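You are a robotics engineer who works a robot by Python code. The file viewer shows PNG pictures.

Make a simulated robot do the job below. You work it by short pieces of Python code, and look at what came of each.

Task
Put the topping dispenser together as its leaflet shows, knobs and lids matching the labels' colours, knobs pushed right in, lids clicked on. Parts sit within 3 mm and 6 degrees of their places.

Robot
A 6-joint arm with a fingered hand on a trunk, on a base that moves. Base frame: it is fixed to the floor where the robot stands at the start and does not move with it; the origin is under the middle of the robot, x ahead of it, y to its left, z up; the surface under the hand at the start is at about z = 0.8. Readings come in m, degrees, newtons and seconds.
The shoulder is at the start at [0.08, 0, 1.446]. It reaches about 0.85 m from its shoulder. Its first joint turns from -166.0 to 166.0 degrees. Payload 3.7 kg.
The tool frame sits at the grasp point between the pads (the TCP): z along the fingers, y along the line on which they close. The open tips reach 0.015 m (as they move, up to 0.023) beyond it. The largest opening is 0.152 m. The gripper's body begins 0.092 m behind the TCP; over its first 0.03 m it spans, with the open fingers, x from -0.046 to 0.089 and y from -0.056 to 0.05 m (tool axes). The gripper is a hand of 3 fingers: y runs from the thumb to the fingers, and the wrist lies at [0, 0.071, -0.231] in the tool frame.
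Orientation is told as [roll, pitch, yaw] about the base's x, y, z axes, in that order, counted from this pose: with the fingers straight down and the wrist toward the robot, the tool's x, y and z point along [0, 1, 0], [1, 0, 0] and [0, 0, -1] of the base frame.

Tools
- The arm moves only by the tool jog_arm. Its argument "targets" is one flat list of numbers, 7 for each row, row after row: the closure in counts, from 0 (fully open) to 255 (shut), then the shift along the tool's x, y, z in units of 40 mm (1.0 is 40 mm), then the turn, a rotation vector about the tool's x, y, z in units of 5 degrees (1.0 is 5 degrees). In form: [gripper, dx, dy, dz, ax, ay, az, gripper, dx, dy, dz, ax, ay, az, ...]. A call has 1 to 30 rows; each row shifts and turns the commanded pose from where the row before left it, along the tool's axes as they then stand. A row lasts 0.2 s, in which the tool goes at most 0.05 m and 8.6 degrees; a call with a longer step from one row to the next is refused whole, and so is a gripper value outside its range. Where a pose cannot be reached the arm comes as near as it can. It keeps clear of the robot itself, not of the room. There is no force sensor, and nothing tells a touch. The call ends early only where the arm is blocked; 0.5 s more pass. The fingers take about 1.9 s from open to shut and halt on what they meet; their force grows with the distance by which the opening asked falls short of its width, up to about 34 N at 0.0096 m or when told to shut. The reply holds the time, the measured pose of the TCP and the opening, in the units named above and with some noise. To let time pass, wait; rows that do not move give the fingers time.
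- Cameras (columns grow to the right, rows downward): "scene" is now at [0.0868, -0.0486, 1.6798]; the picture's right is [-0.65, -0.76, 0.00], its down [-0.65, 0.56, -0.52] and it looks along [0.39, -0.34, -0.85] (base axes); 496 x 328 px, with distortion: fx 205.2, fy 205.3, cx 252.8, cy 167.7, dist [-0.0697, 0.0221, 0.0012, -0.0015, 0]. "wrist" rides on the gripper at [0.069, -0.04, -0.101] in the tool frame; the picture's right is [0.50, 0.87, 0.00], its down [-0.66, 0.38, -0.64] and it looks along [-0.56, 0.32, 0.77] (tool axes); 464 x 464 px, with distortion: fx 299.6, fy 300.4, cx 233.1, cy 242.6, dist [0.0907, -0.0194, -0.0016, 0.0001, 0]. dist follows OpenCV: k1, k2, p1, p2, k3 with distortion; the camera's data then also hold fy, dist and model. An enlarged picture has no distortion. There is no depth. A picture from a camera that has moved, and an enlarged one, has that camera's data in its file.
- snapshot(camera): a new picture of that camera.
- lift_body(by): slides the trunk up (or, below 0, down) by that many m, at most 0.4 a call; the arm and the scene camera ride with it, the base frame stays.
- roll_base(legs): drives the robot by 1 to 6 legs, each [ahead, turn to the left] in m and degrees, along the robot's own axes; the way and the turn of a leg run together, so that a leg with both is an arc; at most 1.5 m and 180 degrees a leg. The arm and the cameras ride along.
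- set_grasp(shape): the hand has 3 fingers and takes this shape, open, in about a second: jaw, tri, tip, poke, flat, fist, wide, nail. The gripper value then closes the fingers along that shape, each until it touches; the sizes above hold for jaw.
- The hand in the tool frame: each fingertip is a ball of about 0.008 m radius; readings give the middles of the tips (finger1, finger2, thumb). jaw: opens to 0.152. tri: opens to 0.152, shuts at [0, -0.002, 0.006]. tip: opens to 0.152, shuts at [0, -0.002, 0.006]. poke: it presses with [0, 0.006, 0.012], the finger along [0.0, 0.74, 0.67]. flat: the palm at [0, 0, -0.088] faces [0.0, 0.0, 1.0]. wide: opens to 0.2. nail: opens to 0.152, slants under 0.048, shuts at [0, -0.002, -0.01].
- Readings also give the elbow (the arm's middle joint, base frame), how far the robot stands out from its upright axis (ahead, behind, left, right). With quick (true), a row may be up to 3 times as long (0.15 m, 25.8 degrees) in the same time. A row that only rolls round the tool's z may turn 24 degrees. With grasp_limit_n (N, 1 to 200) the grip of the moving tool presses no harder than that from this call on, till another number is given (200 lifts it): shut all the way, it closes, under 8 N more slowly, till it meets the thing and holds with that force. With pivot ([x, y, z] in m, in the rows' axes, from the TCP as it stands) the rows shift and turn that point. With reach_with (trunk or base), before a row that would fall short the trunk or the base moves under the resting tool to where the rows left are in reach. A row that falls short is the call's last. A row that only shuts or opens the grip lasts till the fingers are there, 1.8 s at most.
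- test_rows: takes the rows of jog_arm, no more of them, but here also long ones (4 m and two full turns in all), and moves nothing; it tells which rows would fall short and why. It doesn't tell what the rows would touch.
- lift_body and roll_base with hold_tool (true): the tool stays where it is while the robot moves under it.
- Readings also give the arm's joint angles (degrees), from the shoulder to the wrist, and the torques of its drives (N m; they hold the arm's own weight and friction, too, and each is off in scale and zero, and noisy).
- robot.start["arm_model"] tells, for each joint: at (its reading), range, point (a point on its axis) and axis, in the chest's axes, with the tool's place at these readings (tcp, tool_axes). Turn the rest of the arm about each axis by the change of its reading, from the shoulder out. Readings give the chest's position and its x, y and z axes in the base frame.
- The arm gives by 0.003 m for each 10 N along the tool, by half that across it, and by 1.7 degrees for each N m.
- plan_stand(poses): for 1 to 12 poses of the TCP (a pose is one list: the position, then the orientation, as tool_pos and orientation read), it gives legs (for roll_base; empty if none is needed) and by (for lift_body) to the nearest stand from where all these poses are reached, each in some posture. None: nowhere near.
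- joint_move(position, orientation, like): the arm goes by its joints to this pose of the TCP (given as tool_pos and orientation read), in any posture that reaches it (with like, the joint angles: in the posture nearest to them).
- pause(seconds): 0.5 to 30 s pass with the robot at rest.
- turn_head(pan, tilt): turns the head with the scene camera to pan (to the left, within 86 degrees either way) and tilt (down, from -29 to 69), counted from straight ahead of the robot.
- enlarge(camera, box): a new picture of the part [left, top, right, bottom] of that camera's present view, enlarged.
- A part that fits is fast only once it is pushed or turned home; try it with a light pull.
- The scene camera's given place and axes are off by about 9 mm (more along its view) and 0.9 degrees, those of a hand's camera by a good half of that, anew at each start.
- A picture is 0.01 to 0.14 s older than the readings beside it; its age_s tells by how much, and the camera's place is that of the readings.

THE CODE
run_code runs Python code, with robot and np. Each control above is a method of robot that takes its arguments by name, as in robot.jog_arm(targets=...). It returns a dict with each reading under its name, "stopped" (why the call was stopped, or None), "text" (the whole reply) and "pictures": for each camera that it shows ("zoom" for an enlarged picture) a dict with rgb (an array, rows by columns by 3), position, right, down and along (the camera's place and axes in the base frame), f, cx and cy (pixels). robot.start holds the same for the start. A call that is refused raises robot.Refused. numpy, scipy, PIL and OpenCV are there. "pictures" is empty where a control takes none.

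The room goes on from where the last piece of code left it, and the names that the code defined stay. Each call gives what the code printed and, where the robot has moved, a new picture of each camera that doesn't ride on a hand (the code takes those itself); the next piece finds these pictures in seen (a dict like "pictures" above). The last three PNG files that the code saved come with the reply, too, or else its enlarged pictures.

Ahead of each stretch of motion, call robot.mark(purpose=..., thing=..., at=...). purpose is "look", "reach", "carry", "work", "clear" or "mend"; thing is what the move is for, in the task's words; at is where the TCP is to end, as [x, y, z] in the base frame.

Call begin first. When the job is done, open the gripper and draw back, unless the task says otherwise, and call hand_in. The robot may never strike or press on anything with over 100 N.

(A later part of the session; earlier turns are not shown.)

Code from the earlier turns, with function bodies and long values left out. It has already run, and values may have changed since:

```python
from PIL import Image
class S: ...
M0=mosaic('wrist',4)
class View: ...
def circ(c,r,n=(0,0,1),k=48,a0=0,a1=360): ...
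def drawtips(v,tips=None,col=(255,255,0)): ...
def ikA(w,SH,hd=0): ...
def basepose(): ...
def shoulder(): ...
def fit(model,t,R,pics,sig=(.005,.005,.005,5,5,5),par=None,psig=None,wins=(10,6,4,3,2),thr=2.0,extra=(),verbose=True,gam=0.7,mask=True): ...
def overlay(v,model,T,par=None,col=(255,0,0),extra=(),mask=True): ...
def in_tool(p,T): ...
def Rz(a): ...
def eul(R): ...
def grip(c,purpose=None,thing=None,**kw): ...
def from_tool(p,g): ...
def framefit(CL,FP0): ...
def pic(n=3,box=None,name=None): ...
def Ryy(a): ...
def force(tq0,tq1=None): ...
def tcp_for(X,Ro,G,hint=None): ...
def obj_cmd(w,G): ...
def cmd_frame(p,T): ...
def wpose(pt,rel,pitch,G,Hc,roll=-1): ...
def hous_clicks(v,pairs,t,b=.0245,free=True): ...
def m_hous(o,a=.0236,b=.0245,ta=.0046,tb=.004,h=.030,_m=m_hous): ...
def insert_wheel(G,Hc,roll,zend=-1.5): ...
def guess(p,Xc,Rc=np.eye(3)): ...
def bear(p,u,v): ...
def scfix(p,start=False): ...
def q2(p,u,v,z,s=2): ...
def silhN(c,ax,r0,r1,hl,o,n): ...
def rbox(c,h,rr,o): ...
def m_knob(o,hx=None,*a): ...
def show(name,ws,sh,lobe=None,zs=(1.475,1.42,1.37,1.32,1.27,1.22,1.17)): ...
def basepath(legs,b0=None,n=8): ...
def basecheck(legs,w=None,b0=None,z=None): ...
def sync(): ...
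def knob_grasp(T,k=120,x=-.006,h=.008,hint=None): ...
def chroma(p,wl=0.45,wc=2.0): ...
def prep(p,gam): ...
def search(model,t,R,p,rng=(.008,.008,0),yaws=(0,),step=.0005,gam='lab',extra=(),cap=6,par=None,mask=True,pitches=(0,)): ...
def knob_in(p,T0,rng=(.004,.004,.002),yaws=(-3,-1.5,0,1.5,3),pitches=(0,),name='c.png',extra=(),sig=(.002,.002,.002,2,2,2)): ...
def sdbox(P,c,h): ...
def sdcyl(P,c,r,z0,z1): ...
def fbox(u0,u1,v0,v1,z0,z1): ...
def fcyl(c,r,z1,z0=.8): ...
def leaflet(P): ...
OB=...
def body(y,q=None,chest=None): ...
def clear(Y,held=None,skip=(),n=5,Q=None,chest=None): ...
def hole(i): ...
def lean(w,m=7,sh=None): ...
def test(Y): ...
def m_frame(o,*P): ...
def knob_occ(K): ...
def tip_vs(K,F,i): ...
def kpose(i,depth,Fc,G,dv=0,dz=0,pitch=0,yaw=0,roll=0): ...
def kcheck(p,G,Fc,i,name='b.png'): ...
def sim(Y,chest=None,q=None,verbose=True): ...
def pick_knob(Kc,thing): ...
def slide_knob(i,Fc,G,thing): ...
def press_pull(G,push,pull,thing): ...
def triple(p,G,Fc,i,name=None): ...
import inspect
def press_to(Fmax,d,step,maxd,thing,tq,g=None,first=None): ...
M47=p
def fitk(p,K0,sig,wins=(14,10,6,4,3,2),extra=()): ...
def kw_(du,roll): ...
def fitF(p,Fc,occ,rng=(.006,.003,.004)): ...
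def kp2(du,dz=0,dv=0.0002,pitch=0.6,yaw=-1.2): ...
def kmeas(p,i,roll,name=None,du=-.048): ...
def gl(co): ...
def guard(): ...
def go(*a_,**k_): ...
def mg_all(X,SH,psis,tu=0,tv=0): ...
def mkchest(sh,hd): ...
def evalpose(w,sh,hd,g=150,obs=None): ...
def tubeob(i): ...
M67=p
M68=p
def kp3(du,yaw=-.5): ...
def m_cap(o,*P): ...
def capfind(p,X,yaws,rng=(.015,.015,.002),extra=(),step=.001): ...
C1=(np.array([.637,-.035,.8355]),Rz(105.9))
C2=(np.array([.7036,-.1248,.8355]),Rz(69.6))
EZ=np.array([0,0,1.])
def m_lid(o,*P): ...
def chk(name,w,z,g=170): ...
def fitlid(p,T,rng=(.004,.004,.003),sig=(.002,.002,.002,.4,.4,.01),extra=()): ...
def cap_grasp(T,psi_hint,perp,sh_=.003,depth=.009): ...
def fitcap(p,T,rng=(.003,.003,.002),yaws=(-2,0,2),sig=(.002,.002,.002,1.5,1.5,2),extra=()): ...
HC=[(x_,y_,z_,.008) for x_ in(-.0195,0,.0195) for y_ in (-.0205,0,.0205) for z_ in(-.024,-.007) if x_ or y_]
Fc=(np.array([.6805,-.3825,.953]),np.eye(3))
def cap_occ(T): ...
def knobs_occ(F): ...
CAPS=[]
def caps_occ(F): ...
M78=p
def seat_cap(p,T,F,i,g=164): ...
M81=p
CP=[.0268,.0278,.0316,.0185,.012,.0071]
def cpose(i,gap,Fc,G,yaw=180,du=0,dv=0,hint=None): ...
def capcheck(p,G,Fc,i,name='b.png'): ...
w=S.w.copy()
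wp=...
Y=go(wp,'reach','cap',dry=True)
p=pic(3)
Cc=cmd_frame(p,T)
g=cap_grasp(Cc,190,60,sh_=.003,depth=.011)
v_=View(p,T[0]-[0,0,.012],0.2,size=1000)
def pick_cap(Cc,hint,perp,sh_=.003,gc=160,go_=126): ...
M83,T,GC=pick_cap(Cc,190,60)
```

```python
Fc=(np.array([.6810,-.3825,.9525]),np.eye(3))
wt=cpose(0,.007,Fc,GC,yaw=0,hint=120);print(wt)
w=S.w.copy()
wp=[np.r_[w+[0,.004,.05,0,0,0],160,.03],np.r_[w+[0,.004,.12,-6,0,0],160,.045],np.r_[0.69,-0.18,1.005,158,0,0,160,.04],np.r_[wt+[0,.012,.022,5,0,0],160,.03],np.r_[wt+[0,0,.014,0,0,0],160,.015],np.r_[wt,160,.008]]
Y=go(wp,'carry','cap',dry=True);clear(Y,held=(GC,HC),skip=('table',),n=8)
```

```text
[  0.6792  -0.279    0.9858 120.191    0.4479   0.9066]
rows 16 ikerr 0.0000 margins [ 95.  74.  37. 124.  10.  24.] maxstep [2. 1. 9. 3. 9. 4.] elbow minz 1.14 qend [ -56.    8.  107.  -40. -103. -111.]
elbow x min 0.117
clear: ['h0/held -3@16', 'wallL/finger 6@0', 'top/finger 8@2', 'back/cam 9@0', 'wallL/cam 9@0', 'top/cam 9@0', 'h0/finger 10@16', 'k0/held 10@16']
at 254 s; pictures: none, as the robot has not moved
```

```python
go(wp,'carry','cap')
p=pic(3);M84=p
T,F=capcheck(p,GC,Fc,0)
```

```text
rows 16 ikerr 0.0000 margins [ 95.  74.  37. 124.  10.  24.] maxstep [2. 1. 9. 3. 9. 4.] elbow minz 1.14 qend [ -56.    8.  107.  -40. -103. -111.]
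elbow x min 0.117
cmd [  0.6792  -0.279    0.9858 120.191    0.4479   0.9066] meas-cmd mm/deg [ 2.2  1.8  0.2  0.2 -0.   0.2] width 0.0585 q [ -55.7    8.2  106.3  -39.8 -103.  -111.5] 
tips [[0.0275, 0.0159, 0.005], [-0.0353, 0.0197, 0.0049], [0.0001, -0.0379, 0.0068]] chest [ 0.2658 -0.3015  1.4739] tq [0.25, 6.77, 1.35, 5.65, -0.8, 0.56, 0.03] out [0.406, 0.268, 0.336, 0.304]
fit [ 0.6833 -0.2763  0.9908] shift mm [ 0.  -0.2  0.4] turn [ 0.6  0.1 -0.1] +- [0.1 0.1 0.1 0.2 0.2 0.1]  n 258/296 med 0.32
fit [ 0.6842 -0.3814  0.9537] shift mm [-0.2  0.2 -0.2] turn [-0.  -0.1  0. ] +- [0.2 0.2 0.3 0.1 0.1 0.2]  n 148/168 med 0.15
cap bottom - rim (mm) [-0.7  0.5  5.4] rpy [ 0.6  0.2 -0.1]
at 258 s; pictures: scene, b.png
```

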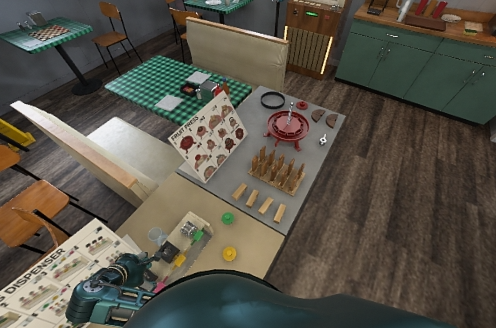

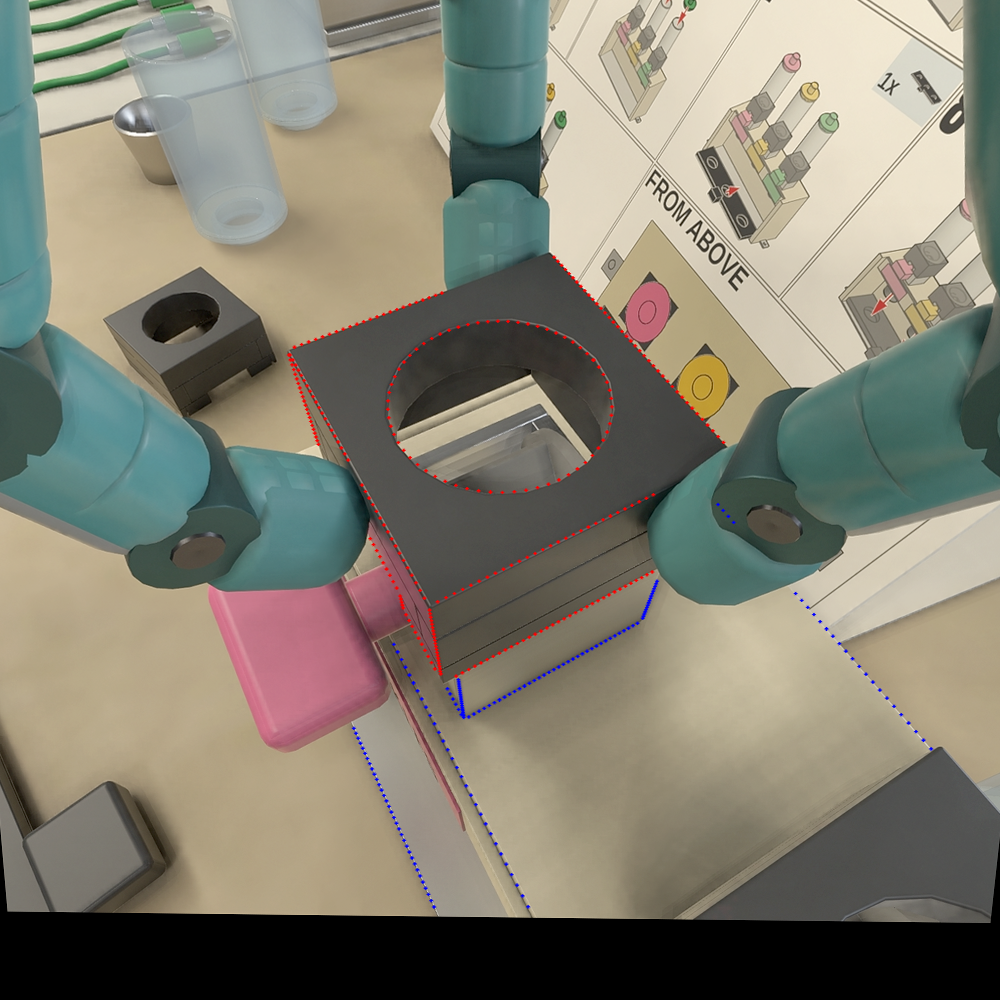

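```python
def seat_cap(p,T,F,i,g=160):
    G=in_tool(p,T);Fq=cmd_frame(p,F);yaw=180*np.round(eul(F[1].T@T[1])[2]/180);tq=S.r['joint torques']
    go([np.r_[cpose(i,.002,Fq,G,yaw),g,.004],np.r_[cpose(i,-.0092,Fq,G,yaw),g,.003]],'carry','cap',blend=.3,wmax=1);print('F',force(tq))
    p=pic(3);T,F=capcheck(p,G,Fq,i);print('in tool',in_tool(p,T)[0],G[0]);return p,T,F
M85,T,F=seat_cap(p,T,F,0)
```

```text
rows 6 ikerr 0.0000 margins [108.  73.  41. 123.  12.  61.] maxstep [0. 0. 1. 0. 1. 0.] elbow minz 1.14 qend [ -56.    7.  104.  -40. -101. -109.]
elbow x min 0.123
cmd [  0.6798  -0.2793   0.9712 120.3091   0.6545   0.3381] meas-cmd mm/deg [ 3.6  2.1  0.8  0.  -0.   0.4] width 0.0592 q [ -55.9    7.7  103.6  -40.  -100.4 -109.4] 
tips [[0.0275, 0.0159, 0.005], [-0.0353, 0.0197, 0.0049], [0.0001, -0.0379, 0.0068]] chest [ 0.2655 -0.3016  1.4739] tq [0.26, 6.51, 1.32, 5.98, -0.79, 0.53, 0.05] out [0.407, 0.268, 0.337, 0.304]
F [ 0.1 -0.1 -0.3]
fit [ 0.6834 -0.2778  0.9765] shift mm [ 0.  -0.1  0.5] turn [-0.   0.5 -0. ] +- [0.1 0.1 0.1 0.2 0.2 0.1]  n 266/293 med 0.28
fit [ 0.6824 -0.3787  0.9529] shift mm [ 0.1  0.  -0.4] turn [-0.1  0.  -0. ] +- [0.2 0.1 0.3 0.1 0.1 0.1]  n 147/176 med 0.25
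cap bottom - rim (mm) [ 0.8 -4.  -8.1] rpy [ 0.   0.4 -0. ]
in tool [-0.0026  0.0003 -0.005 ] [-0.0025  0.0003 -0.0044]
at 259 s; pictures: scene, b.png
```

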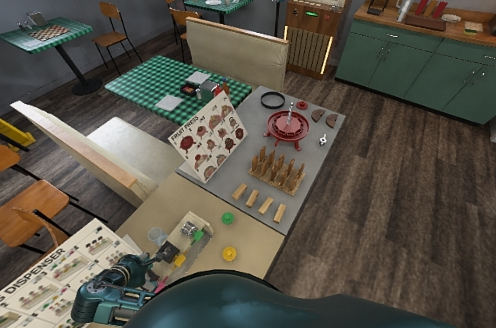

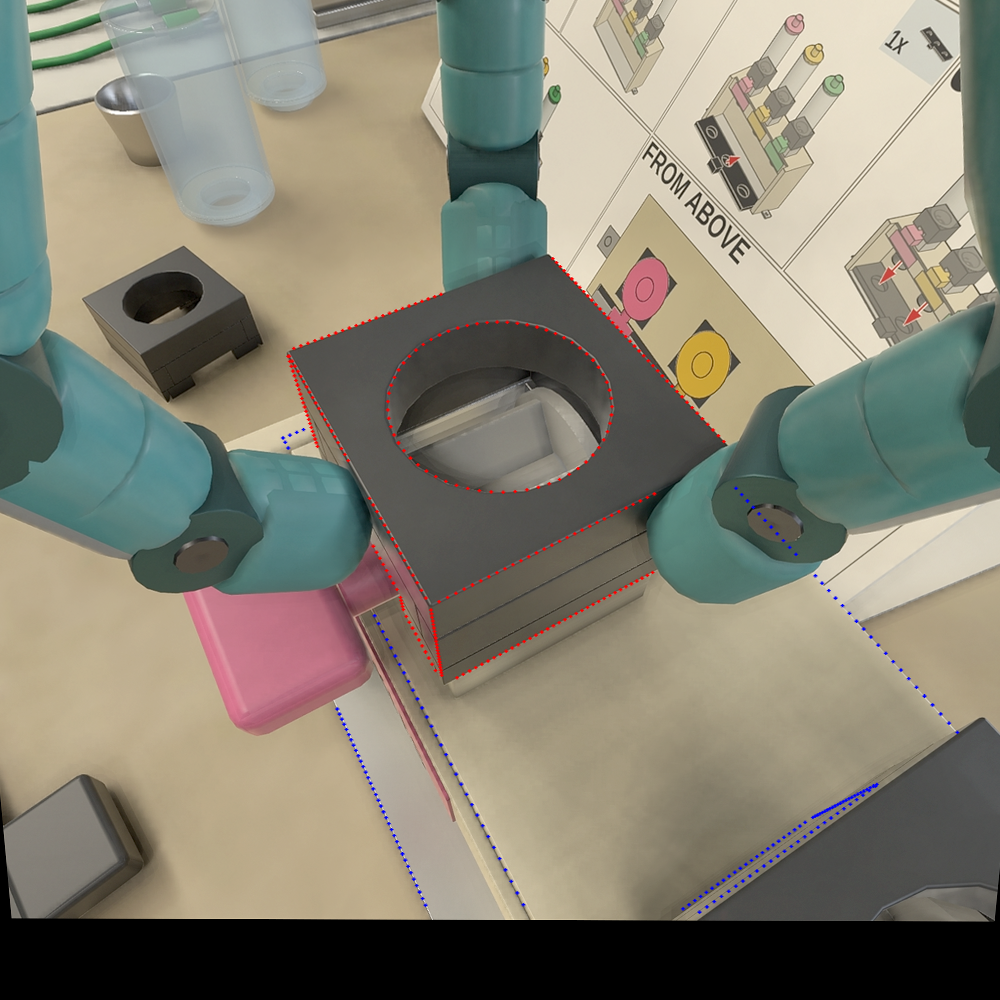

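```python
tq=S.r['joint torques']
go([np.r_[S.w+[0,0,-.002,0,0,0],160,.002]],'work','cap');Fv=force(tq);print('F',Fv)
if Fv[2]>2.5:
    grip(128,'clear','cap')
    p=pic(3);M86=p;T=fitcap(p,from_tool(p,GC));print(T[0],eul(T[1]))
    View(p,T[0]-[0,0,.03],0.14,size=1000,gamma=.7).save('b.png')
```

```text
rows 3 ikerr 0.0000 margins [108.  73.  43. 124.  15.  63.] maxstep [0. 0. 0. 0. 0. 0.] elbow minz 1.14 qend [ -56.    7.  104.  -40. -100. -109.]
elbow x min 0.123
cmd [  0.6798  -0.2793   0.9692 120.3091   0.6545   0.3381] meas-cmd mm/deg [1.8 1.4 2.6 0.1 0.2 0.2] width 0.0591 q [ -56.     7.6  103.4  -40.1 -100.2 -109.2] 
tips [[0.0279, 0.0164, 0.0039], [-0.0353, 0.0197, 0.0049], [0.0, -0.0369, 0.0053]] chest [ 0.2651 -0.3005  1.4744] tq [-0.29, 5.11, 1.75, 5.31, -0.37, 0.44, 0.04] out [0.407, 0.268, 0.337, 0.304]
F [ 0.6 -1.   3. ]
cmd [  0.6798  -0.2793   0.9692 120.3091   0.6545   0.3381] meas-cmd mm/deg [2.1 1.  0.1 0.1 0.  0.3] width 0.0753 q [ -55.9    7.5  103.2  -39.9 -100.  -109. ] 
tips [[0.0388, 0.0231, 0.0055], [-0.0401, 0.0233, 0.0075], [-0.0001, -0.0464, 0.0061]] chest [ 0.2652 -0.3004  1.4744] tq [0.63, 7.16, 1.88, 6.15, -0.73, 0.51, 0.07] out [0.41, 0.268, 0.337, 0.304]
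fit [ 0.6824 -0.2777  0.9763] shift mm [-0.4 -0.4  0.8] turn [0.1 0.8 0.1] +- [0.1 0.1 0.1 0.1 0.2 0.1]  n 309/353 med 0.31
[ 0.6824 -0.2777  0.9763] [-0.367   0.554   0.4415]
at 262 s; pictures: scene, b.png
```

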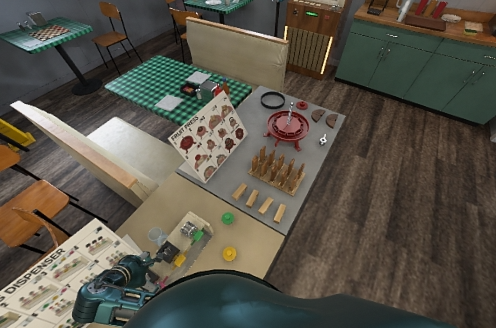

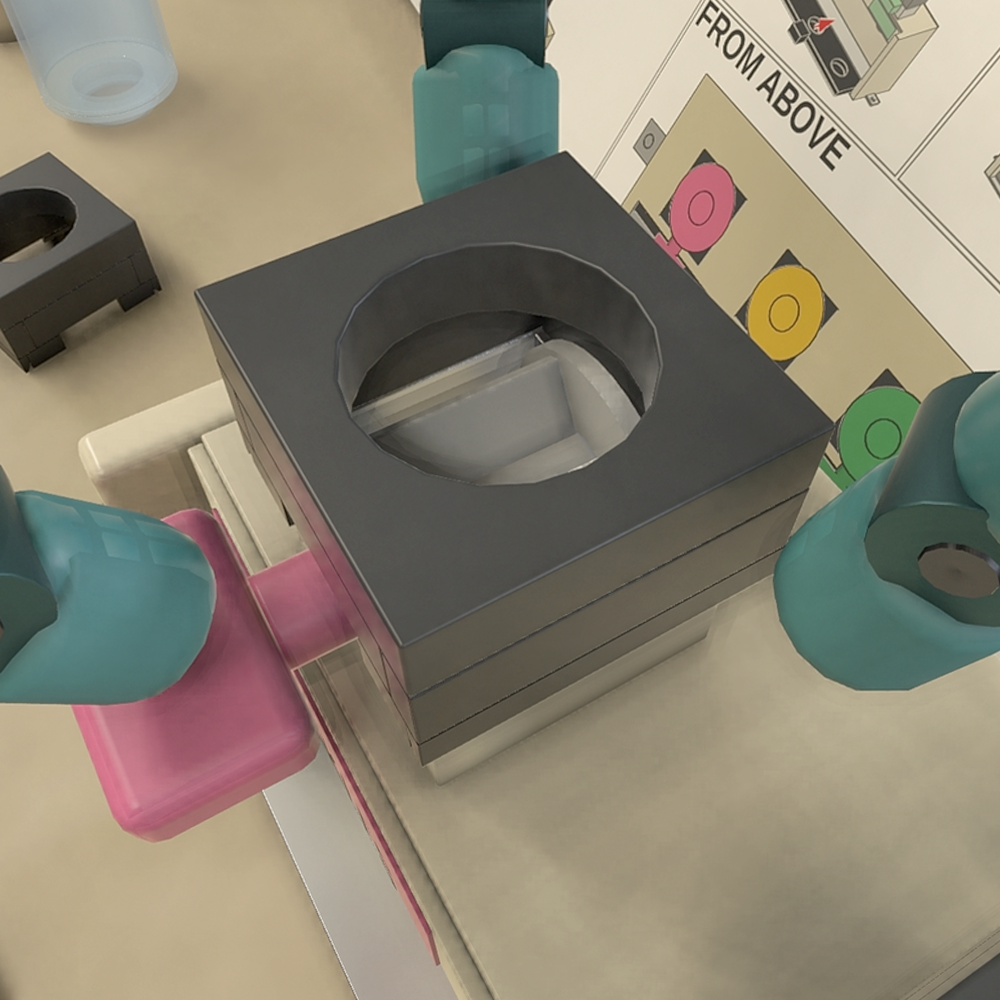

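```python
CAPS.append(0);OB['c0']=fbox(.654,.709,-.306,-.249,.944,.977)
T=capfind(M84,C1[0],np.arange(102,111,2),rng=(.006,.006,.002));C1=(np.r_[T[0][:2],.8355],T[1]);OB.pop('C1')
g=cap_grasp(C1,196,180,sh_=.003,depth=.011);print(g)
w=S.w.copy()
wp=[np.r_[w+[0,0,.028,0,0,0],128,.025],np.r_[0.665,-0.20,1.0,145,0,0,126,.05],np.r_[0.643,-0.075,0.96,180,0,0,124,.05],np.r_[g+[-.001,-.001,.04,0,0,0],122,.03]]
Y=go(wp,'reach','cap',dry=True);clear(Y,skip=('c0',),n=6)
go(wp,'reach','cap')
p=pic(3);M87=p
T=capfind(p,C1[0],np.arange(102,111,2),rng=(.006,.006,.003),step=.001);print(eul(T[1]))
drawtips(overlay(View(p,T[0]-[0,0,.012],0.2,size=1000,gamma=0.6),m_cap,T)).save('b.png')
Cc=cmd_frame(p,T)
```

```text
fit [ 0.6406 -0.0315  0.8337] shift mm [-0.4  1.5 -1.8] turn [-0.5  0.1 -0. ] +- [0.1 0.9 0.7 0.3 0.3 0.3]  n 359/365 med 0.12
[  0.6434  -0.0307   0.8305 195.9894   0.       0.    ]
rows 15 ikerr 0.0000 margins [ 80.  73.  38. 123.  12.  36.] maxstep [3. 1. 7. 2. 7. 3.] elbow minz 1.14 qend [ -84.   15.   71.  -27.  -54. -136.]
elbow x min 0.092
clear: ['h0/finger 4@0', 'k0/finger 5@0', 'c1/finger 13@0', 'h1/finger 23@0', 'top/finger 32@0', 'wallL/finger 35@0']
rows 15 ikerr 0.0000 margins [ 80.  73.  38. 123.  12.  36.] maxstep [3. 1. 7. 2. 7. 3.] elbow minz 1.14 qend [ -84.   15.   71.  -27.  -54. -136.]
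elbow x min 0.092
cmd [  0.6424  -0.0317   0.8705 195.9894   0.       0.    ] meas-cmd mm/deg [ 1.8  1.7 -0.7  0.2  0.2 -0.2] width 0.0782 q [ -84.4   15.5   70.3  -26.8  -54.2 -136. ] 
tips [[0.0403, 0.0236, 0.0052], [-0.0413, 0.0233, 0.0057], [0.0002, -0.0477, 0.0066]] chest [ 0.2651 -0.3004  1.4744] tq [0.87, 8.69, 1.58, 6.13, -0.65, 0.9, 0.04] out [0.272, 0.268, 0.505, 0.304]
fit [ 0.6397 -0.03    0.8351] shift mm [ 0.1  0.5 -0.4] turn [-0.5  0.3  0.5] +- [0.1 0.1 0.2 0.2 0.2 0.1]  n 280/377 med 0.50
[  0.4138   0.37   106.5235]
at 265 s; pictures: scene, b.png
```

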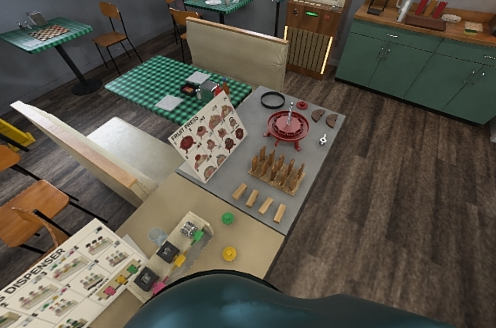

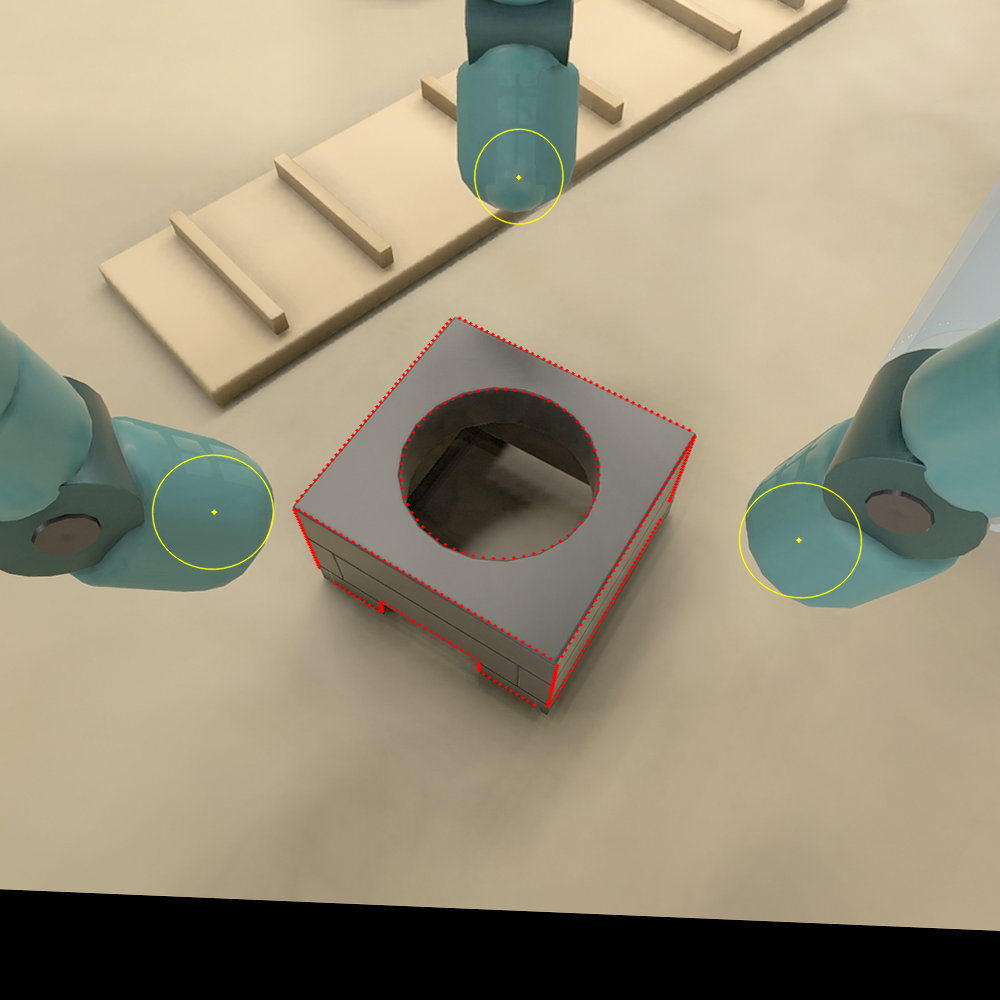

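```python
M88,T,GC=pick_cap(Cc,196,180,sh_=.002,gc=163,go_=124)
```

```text
rows 5 ikerr 0.0000 margins [ 79.  81.  56. 133.  62.  37.] maxstep [0. 1. 4. 1. 3. 2.] elbow minz 1.15 qend [ -85.   18.   58.  -31.  -45. -129.]
elbow x min 0.092
cmd [  0.6406  -0.0296   0.8298 196.2943   0.       0.    ] meas-cmd mm/deg [ 2.1  0.3 -0.  -0.2  0.2 -0.2] width 0.0782 q [ -84.6   18.1   57.3  -31.2  -45.1 -129. ] 
tips [[0.0403, 0.0236, 0.0052], [-0.0413, 0.0233, 0.0057], [0.0002, -0.0477, 0.0066]] chest [ 0.2651 -0.3002  1.4744] tq [-0.65, 8.98, 1.84, 5.89, -0.56, 0.86, 0.0] out [0.271, 0.268, 0.506, 0.304]
[ 2.2  0.3 -2.4]
fit [ 0.6403 -0.0287  0.8344] shift mm [ 0.2 -0.5  0.4] turn [-0.  -0.4  0.1] +- [0.1 0.1 0.2 0.2 0.2 0.1]  n 306/359 med 0.44
off [-0.0008  0.0005  0.0002]
cmd [  0.6406  -0.0296   0.8298 196.2943   0.       0.    ] meas-cmd mm/deg [ 2.   0.  -0.1 -0.2  0.2 -0.2] width 0.0586 q [ -84.6   18.    57.3  -31.3  -45.1 -129. ] 
tips [[0.0333, 0.0185, 0.0066], [-0.033, 0.0191, 0.0062], [0.0, -0.0326, 0.0038]] chest [ 0.265  -0.3003  1.4744] tq [-0.04, 9.51, 2.08, 6.24, -0.55, 0.71, -0.04] out [0.271, 0.268, 0.501, 0.304]
fit [ 0.6407 -0.0291  0.835 ] shift mm [-0.2  0.1 -0.2] turn [ 0.7 -0.7 -0. ] +- [0.1 0.1 0.1 0.2 0.2 0.1]  n 228/298 med 0.30
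in tool [-0.0006  0.0021 -0.0055] [ -0.7137   0.1228 106.0454]
at 268 s; pictures: scene, b.png
```

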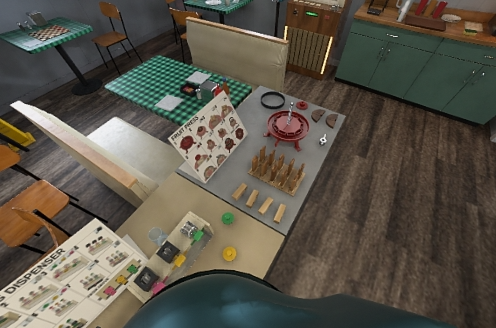

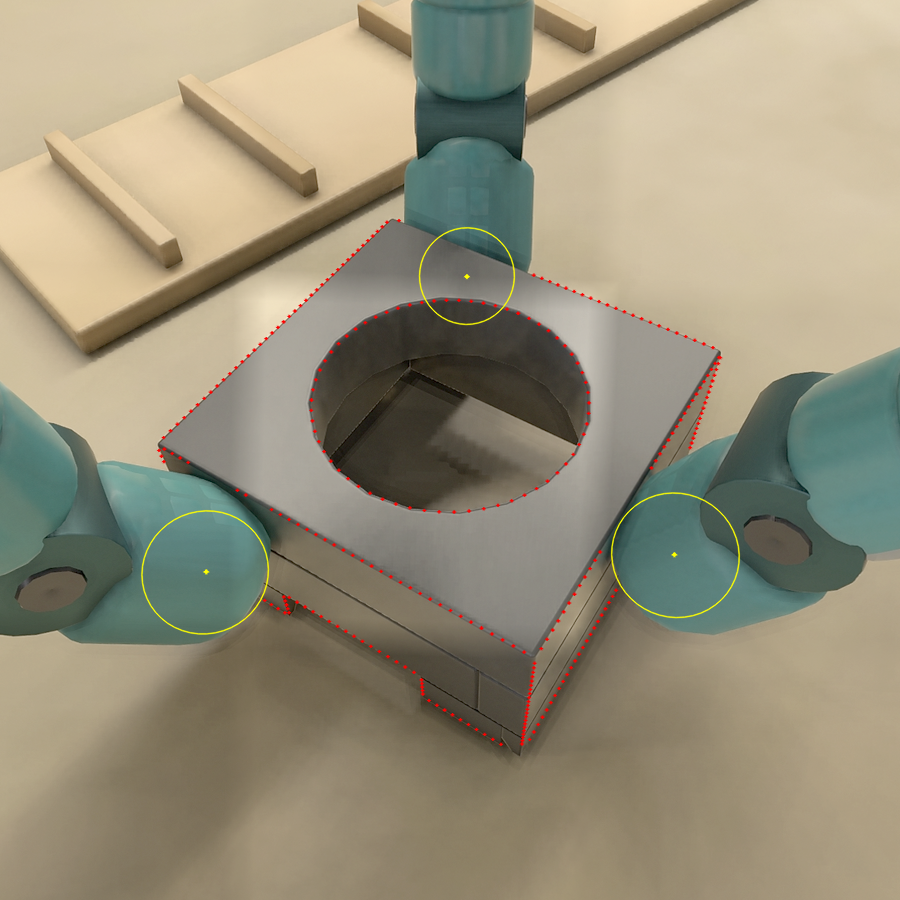

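```python
Fc=(np.array([.6800,-.3815,.9525]),np.eye(3))
wt=cpose(2,.007,Fc,GC,yaw=0,hint=90);print(wt)
w=S.w.copy()
wp=[np.r_[w+[0,0,.04,0,0,0],163,.035],np.r_[0.655,-0.09,0.985,180,0,0,163,.05],np.r_[0.675,-0.22,1.028,155,0,0,163,.05],np.r_[0.68,-0.40,1.026,115,0,0,163,.05],np.r_[wt+[0,.008,.028,3,0,0],163,.03],np.r_[wt+[0,0,.014,0,0,0],163,.015],np.r_[wt,163,.008]]
Y=go(wp,'carry','cap',dry=True);clear(Y,held=(GC,HC),skip=('table',),n=8)
```

```text
[ 0.6794 -0.4885  0.9855 89.982  -0.1527  0.5731]
rows 21 ikerr 0.0000 margins [ 79.  72.  29. 125.  11.  34.] maxstep [ 5.  2. 12.  2. 10.  3.] elbow minz 1.14 qend [ -22.   11.  102.  -39. -100. -114.]
elbow x min 0.092
clear: ['h2/held -3@21', 'h2/finger 9@21', 'k2/held 9@21', 'c1/held 18@15', 'k2/finger 21@21', 'c0/held 23@12', 'c1/finger 30@15', 'h1/held 33@15']
at 268 s; pictures: none, as the robot has not moved
```

```python
go(wp,'carry','cap')
p=pic(3);M89=p
T,F=capcheck(p,GC,Fc,2)
```

```text
rows 21 ikerr 0.0000 margins [ 79.  72.  29. 125.  11.  34.] maxstep [ 5.  2. 12.  2. 10.  3.] elbow minz 1.14 qend [ -22.   11.  102.  -39. -100. -114.]
elbow x min 0.092
cmd [ 0.6794 -0.4885  0.9855 89.982  -0.1527  0.5731] meas-cmd mm/deg [ 4.7  1.2 -1.8 -0.1 -0.   0.2] width 0.0573 q [ -22.    11.9  100.7  -39.  -100.4 -113.4] 
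tips [[0.0319, 0.019, 0.0054], [-0.033, 0.0191, 0.0062], [0.0001, -0.0333, 0.0042]] chest [ 0.2652 -0.3004  1.4744] tq [0.11, 7.5, 2.02, 6.58, -0.86, 0.45, -0.03] out [0.503, 0.268, 0.304, 0.304]
fit [ 0.6826 -0.4867  0.988 ] shift mm [-0.6 -0.5  0.9] turn [0.4 0.4 0. ] +- [0.1 0.1 0.1 0.2 0.2 0.1]  n 276/293 med 0.15
fit [ 0.6808 -0.3822  0.952 ] shift mm [-0.1  0.   0.4] turn [-0.  -0.1  0.2] +- [0.2 0.1 0.4 0.1 0.1 0.1]  n 228/289 med 0.22
cap bottom - rim (mm) [1.3 0.8 4.6] rpy [ 0.4  0.5 -0.1]
at 273 s; pictures: scene, b.png
```

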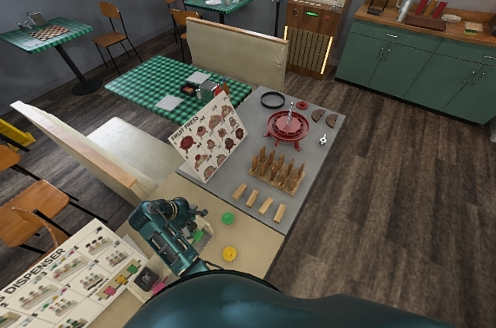

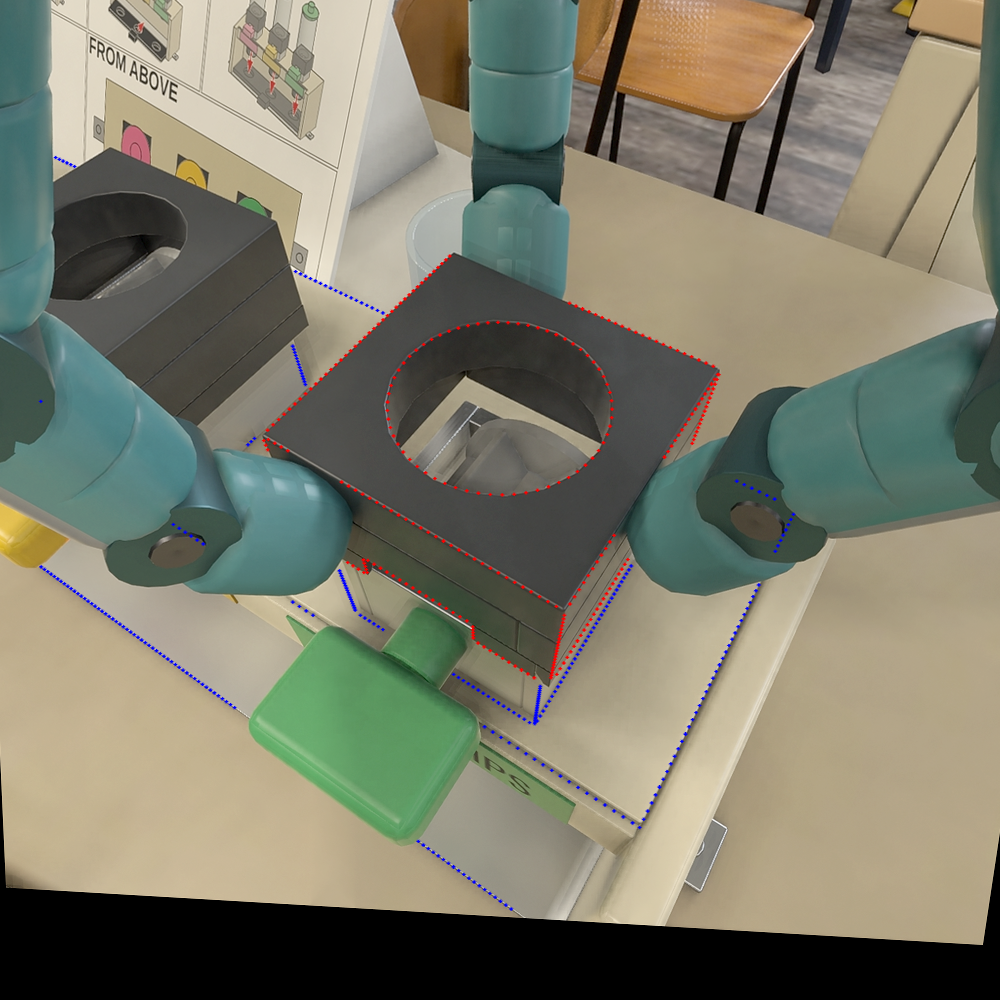

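```python
M90,T,F=seat_cap(p,T,F,2,g=163)
```

```text
rows 6 ikerr 0.0000 margins [142.  76.  45. 125.  15.  58.] maxstep [0. 1. 0. 0. 1. 0.] elbow minz 1.14 qend [ -22.   10.  100.  -39.  -98. -112.]
elbow x min 0.168
cmd [ 0.6779 -0.4891  0.9717 90.1133  0.3522  0.1292] meas-cmd mm/deg [ 4.5  2.  -0.  -0.1 -0.2  0.2] width 0.0578 q [ -22.2   10.9   99.3  -39.2  -98.1 -111.5] 
tips [[0.0319, 0.019, 0.0054], [-0.033, 0.0191, 0.0062], [0.0001, -0.0333, 0.0042]] chest [ 0.2653 -0.3003  1.4744] tq [0.19, 6.87, 1.55, 5.3, -0.75, -0.2, -0.15] out [0.501, 0.268, 0.304, 0.304]
F [ 1.5 -0.8  1.6]
fit [ 0.6811 -0.4867  0.9772] shift mm [ 0.1 -0.1  0.2] turn [-0.2 -0.1  0.2] +- [0.1 0.1 0.1 0.2 0.2 0.1]  n 275/296 med 0.14
fit [ 0.6807 -0.383   0.9536] shift mm [0.2 0.2 0.1] turn [-0. -0. -0.] +- [0.2 0.1 0.2 0.1 0.1 0.1]  n 196/246 med 0.29
cap bottom - rim (mm) [ 0.6  1.2 -8. ] rpy [-0.2 -0.1  0.2]
in tool [-0.001   0.0017 -0.0055] [-0.0008  0.0017 -0.0051]
at 274 s; pictures: scene, b.png
```

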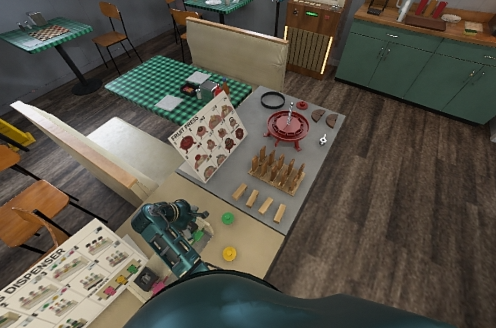

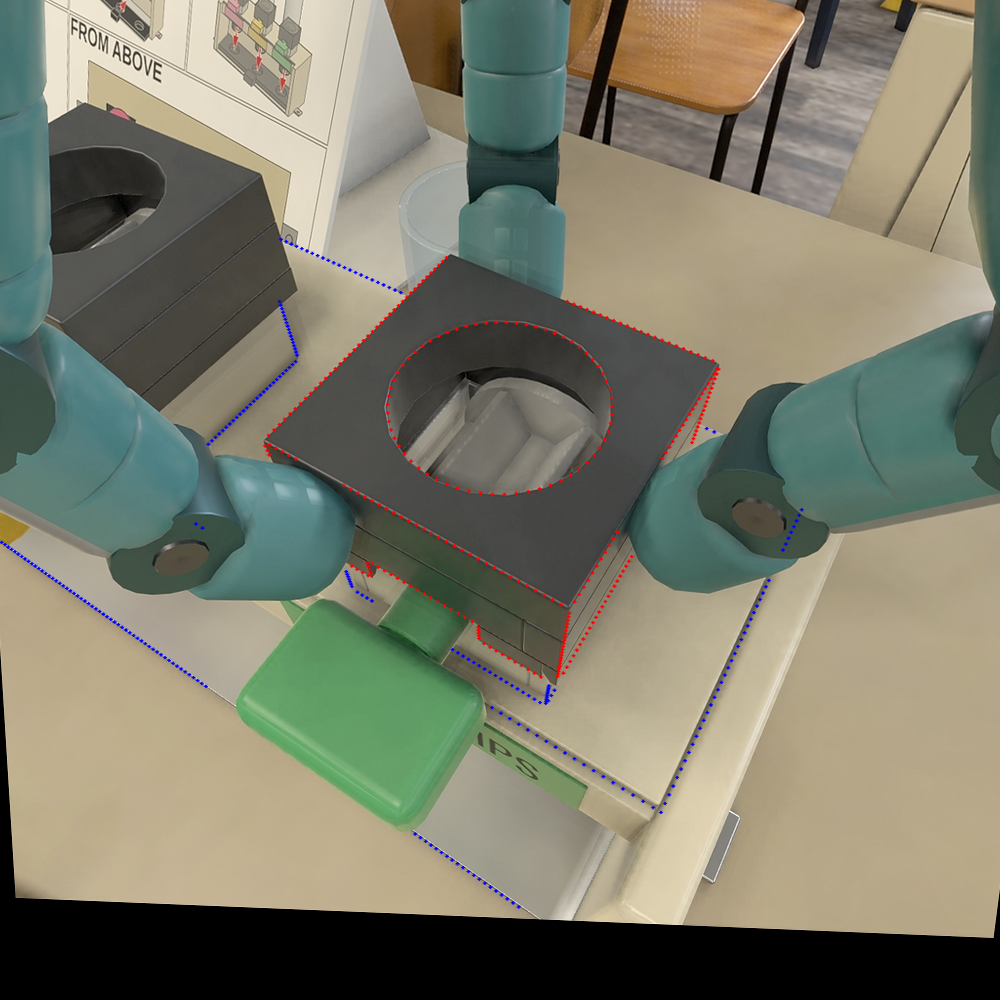

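```python
grip(128,'clear','cap')
CAPS.append(2);OB['c2']=fbox(.654,.709,-.516,-.459,.944,.977)
p=pic(3);M91=p;T=fitcap(p,from_tool(p,GC));print(T[0],eul(T[1]))
ims=[]
for q_,X_ in ((M78,[.803,-.404,.86]),(M47,[.697,.069,.86]),(M86,[.697,.069,.86]),(M0,[.697,.069,.86]),(M0,[.774,.173,.86]),(M67,[.697,.069,.86])):
    ims.append(np.asarray(View(q_,np.array(X_),0.15,size=600,gamma=1.5).im))
Image.fromarray(np.vstack([np.hstack(ims[i:i+3]) for i in (0,3)])).save('a.png')
```

```text
cmd [ 0.6779 -0.4891  0.9717 90.1133  0.3522  0.1292] meas-cmd mm/deg [ 3.6  2.3 -0.9 -0.3 -0.3  0.3] width 0.0757 q [ -22.2   10.8   99.3  -39.2  -98.2 -111.6] 
tips [[0.0397, 0.0227, 0.0059], [-0.0418, 0.0242, 0.006], [-0.0002, -0.0456, 0.0056]] chest [ 0.2651 -0.3004  1.4744] tq [0.33, 7.43, 1.44, 5.84, -0.73, 0.5, 0.08] out [0.502, 0.268, 0.304, 0.304]
fit [ 0.6814 -0.4866  0.9771] shift mm [ 0.1 -0.  -0. ] turn [0.1 0.5 0.2] +- [0.1 0.1 0.1 0.2 0.1 0.1]  n 342/362 med 0.15
[ 0.6814 -0.4866  0.9771] [-0.2551  0.3141  0.1038]
at 276 s; pictures: scene, a.png
```

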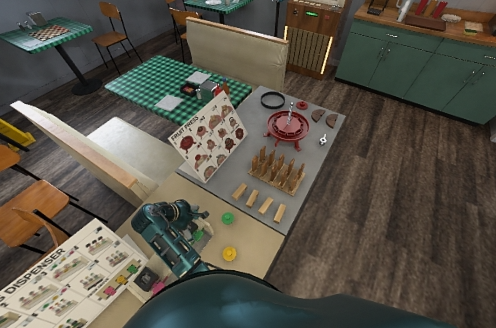

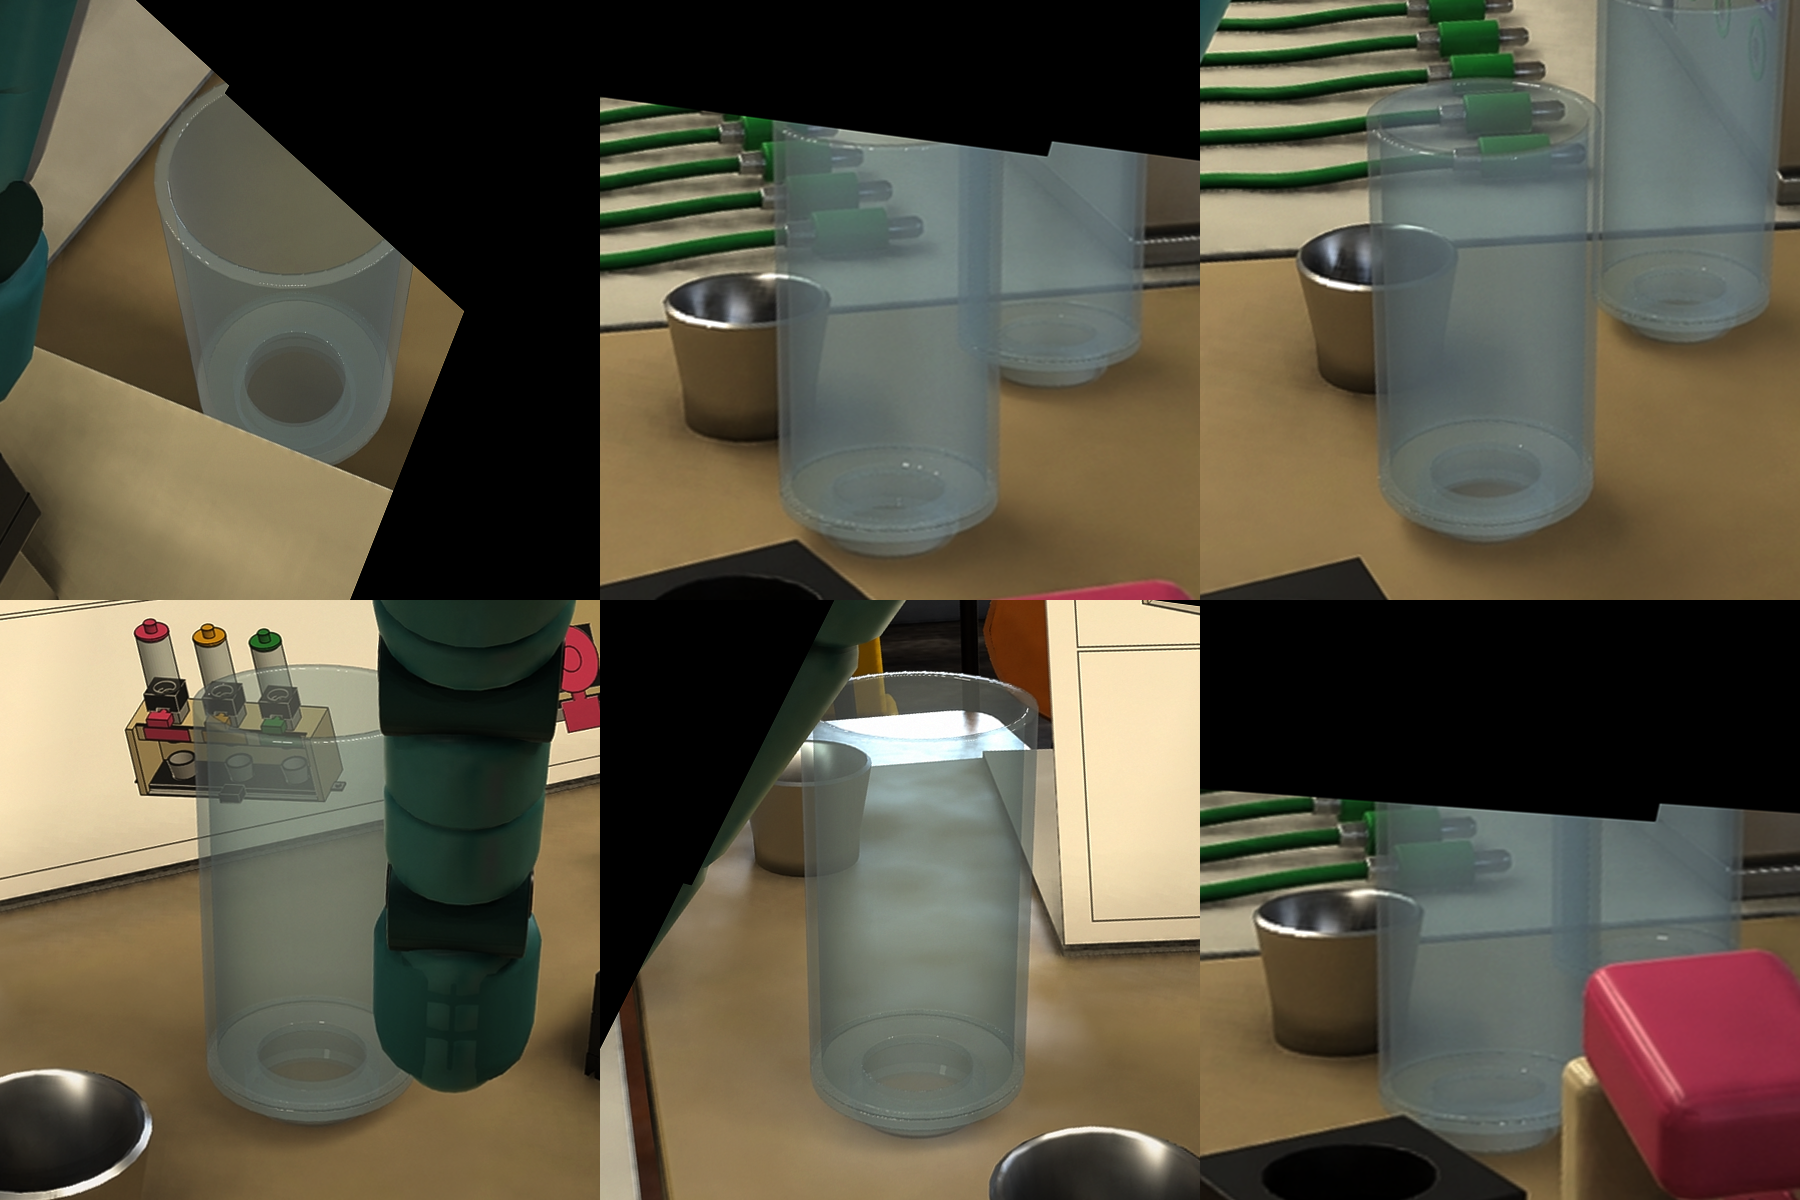

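```python
UP=[.0285,.0255,.103,.003,.0178,.0145,.010]
def m_tube(o,*P):
    Ro,Ri,H,tf,rn,ri,hn=P if P else UP
    cs=[circ([0,0,H],Ro,k=72),circ([0,0,H],Ri,k=72),circ([0,0,0],Ro,k=60),circ([0,0,tf],ri,k=40),circ([0,0,-hn],ri,k=40)]+silhN([0,0,H/2],EZ,Ro,Ro,H/2,o,60)+silhN([0,0,-hn*.4],EZ,rn,rn,hn*.3,o,5)
    return cs,[]
def tubefind(ps,X,rng=(.012,.012,0),R=np.eye(3),extra=(),sig=(.003,.003,.001,.3,.3,.01),**k):
    ps=ps if isinstance(ps,list) else [ps]
    for q in ps: chroma(q,wl=1.2,wc=3.0)
    T=search(m_tube,np.array(X,float),R,ps[0],rng,step=.001,extra=extra)
    return fit(m_tube,*T,ps,wins=(8,6,4,3,2),sig=sig,gam='lab',extra=extra,**k)
o=tubefind([M86,M47,M0,M67,M84],[.697,.069,.8145],par=UP,psig=[.002,.002,.005,.001,.002,.002,.003],sig=(.005,.005,.002,.3,.3,.01))
ims=[np.asarray(overlay(View(q_,o[0]+[0,0,.045],0.15,size=600,gamma=1.5),m_tube,o[:2],par=o[2]).im) for q_ in (M86,M47,M0)]
o2=tubefind([M0,M86,M47,M84],[.774,.173,.8145],par=o[2],psig=[.002,.002,.005,.001,.002,.002,.003],sig=(.005,.005,.002,.3,.3,.01))
ims+=[np.asarray(overlay(View(q_,o2[0]+[0,0,.045],0.15,size=600,gamma=1.5),m_tube,o2[:2],par=o2[2]).im) for q_ in (M0,M86)]
o3=tubefind([M78,M81,M89,M68],[.803,-.404,.8145],par=o[2],psig=[.002,.002,.005,.001,.002,.002,.003],sig=(.005,.005,.002,.3,.3,.01))
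ims+=[np.asarray(overlay(View(M78,o3[0]+[0,0,.045],0.15,size=600,gamma=1.5),m_tube,o3[:2],par=o3[2]).im)]
Image.fromarray(np.vstack([np.hstack(ims[i:i+3]) for i in (0,3)])).save('a.png')
```

```text
fit [0.692  0.0595 0.8146] shift mm [0.  0.5 0.1] turn [ 0.  -0.1 -0. ] +- [0.2 0.4 0.3 0.2 0.1 0. ] [ 27.53  25.72 103.13   2.77  17.89  14.23  12.45] n 871/1646 med 0.39
fit [0.7677 0.1698 0.8137] shift mm [ 1.7  0.8 -0.8] turn [-0.1 -0.2  0. ] +- [0.2 0.1 0.3 0.1 0.2 0. ] [ 27.72  25.7  103.87   2.55  18.11  14.19  11.81] n 790/1468 med 0.40
fit [ 0.8017 -0.403   0.815 ] shift mm [-1.3 -1.   0.5] turn [-0.2 -0.2  0. ] +- [0.4 0.2 0.7 0.1 0.2 0. ] [ 27.76  26.42 104.23   2.75  17.84  14.38  10.08] n 513/1244 med 0.28
at 276 s; pictures: a.png
```

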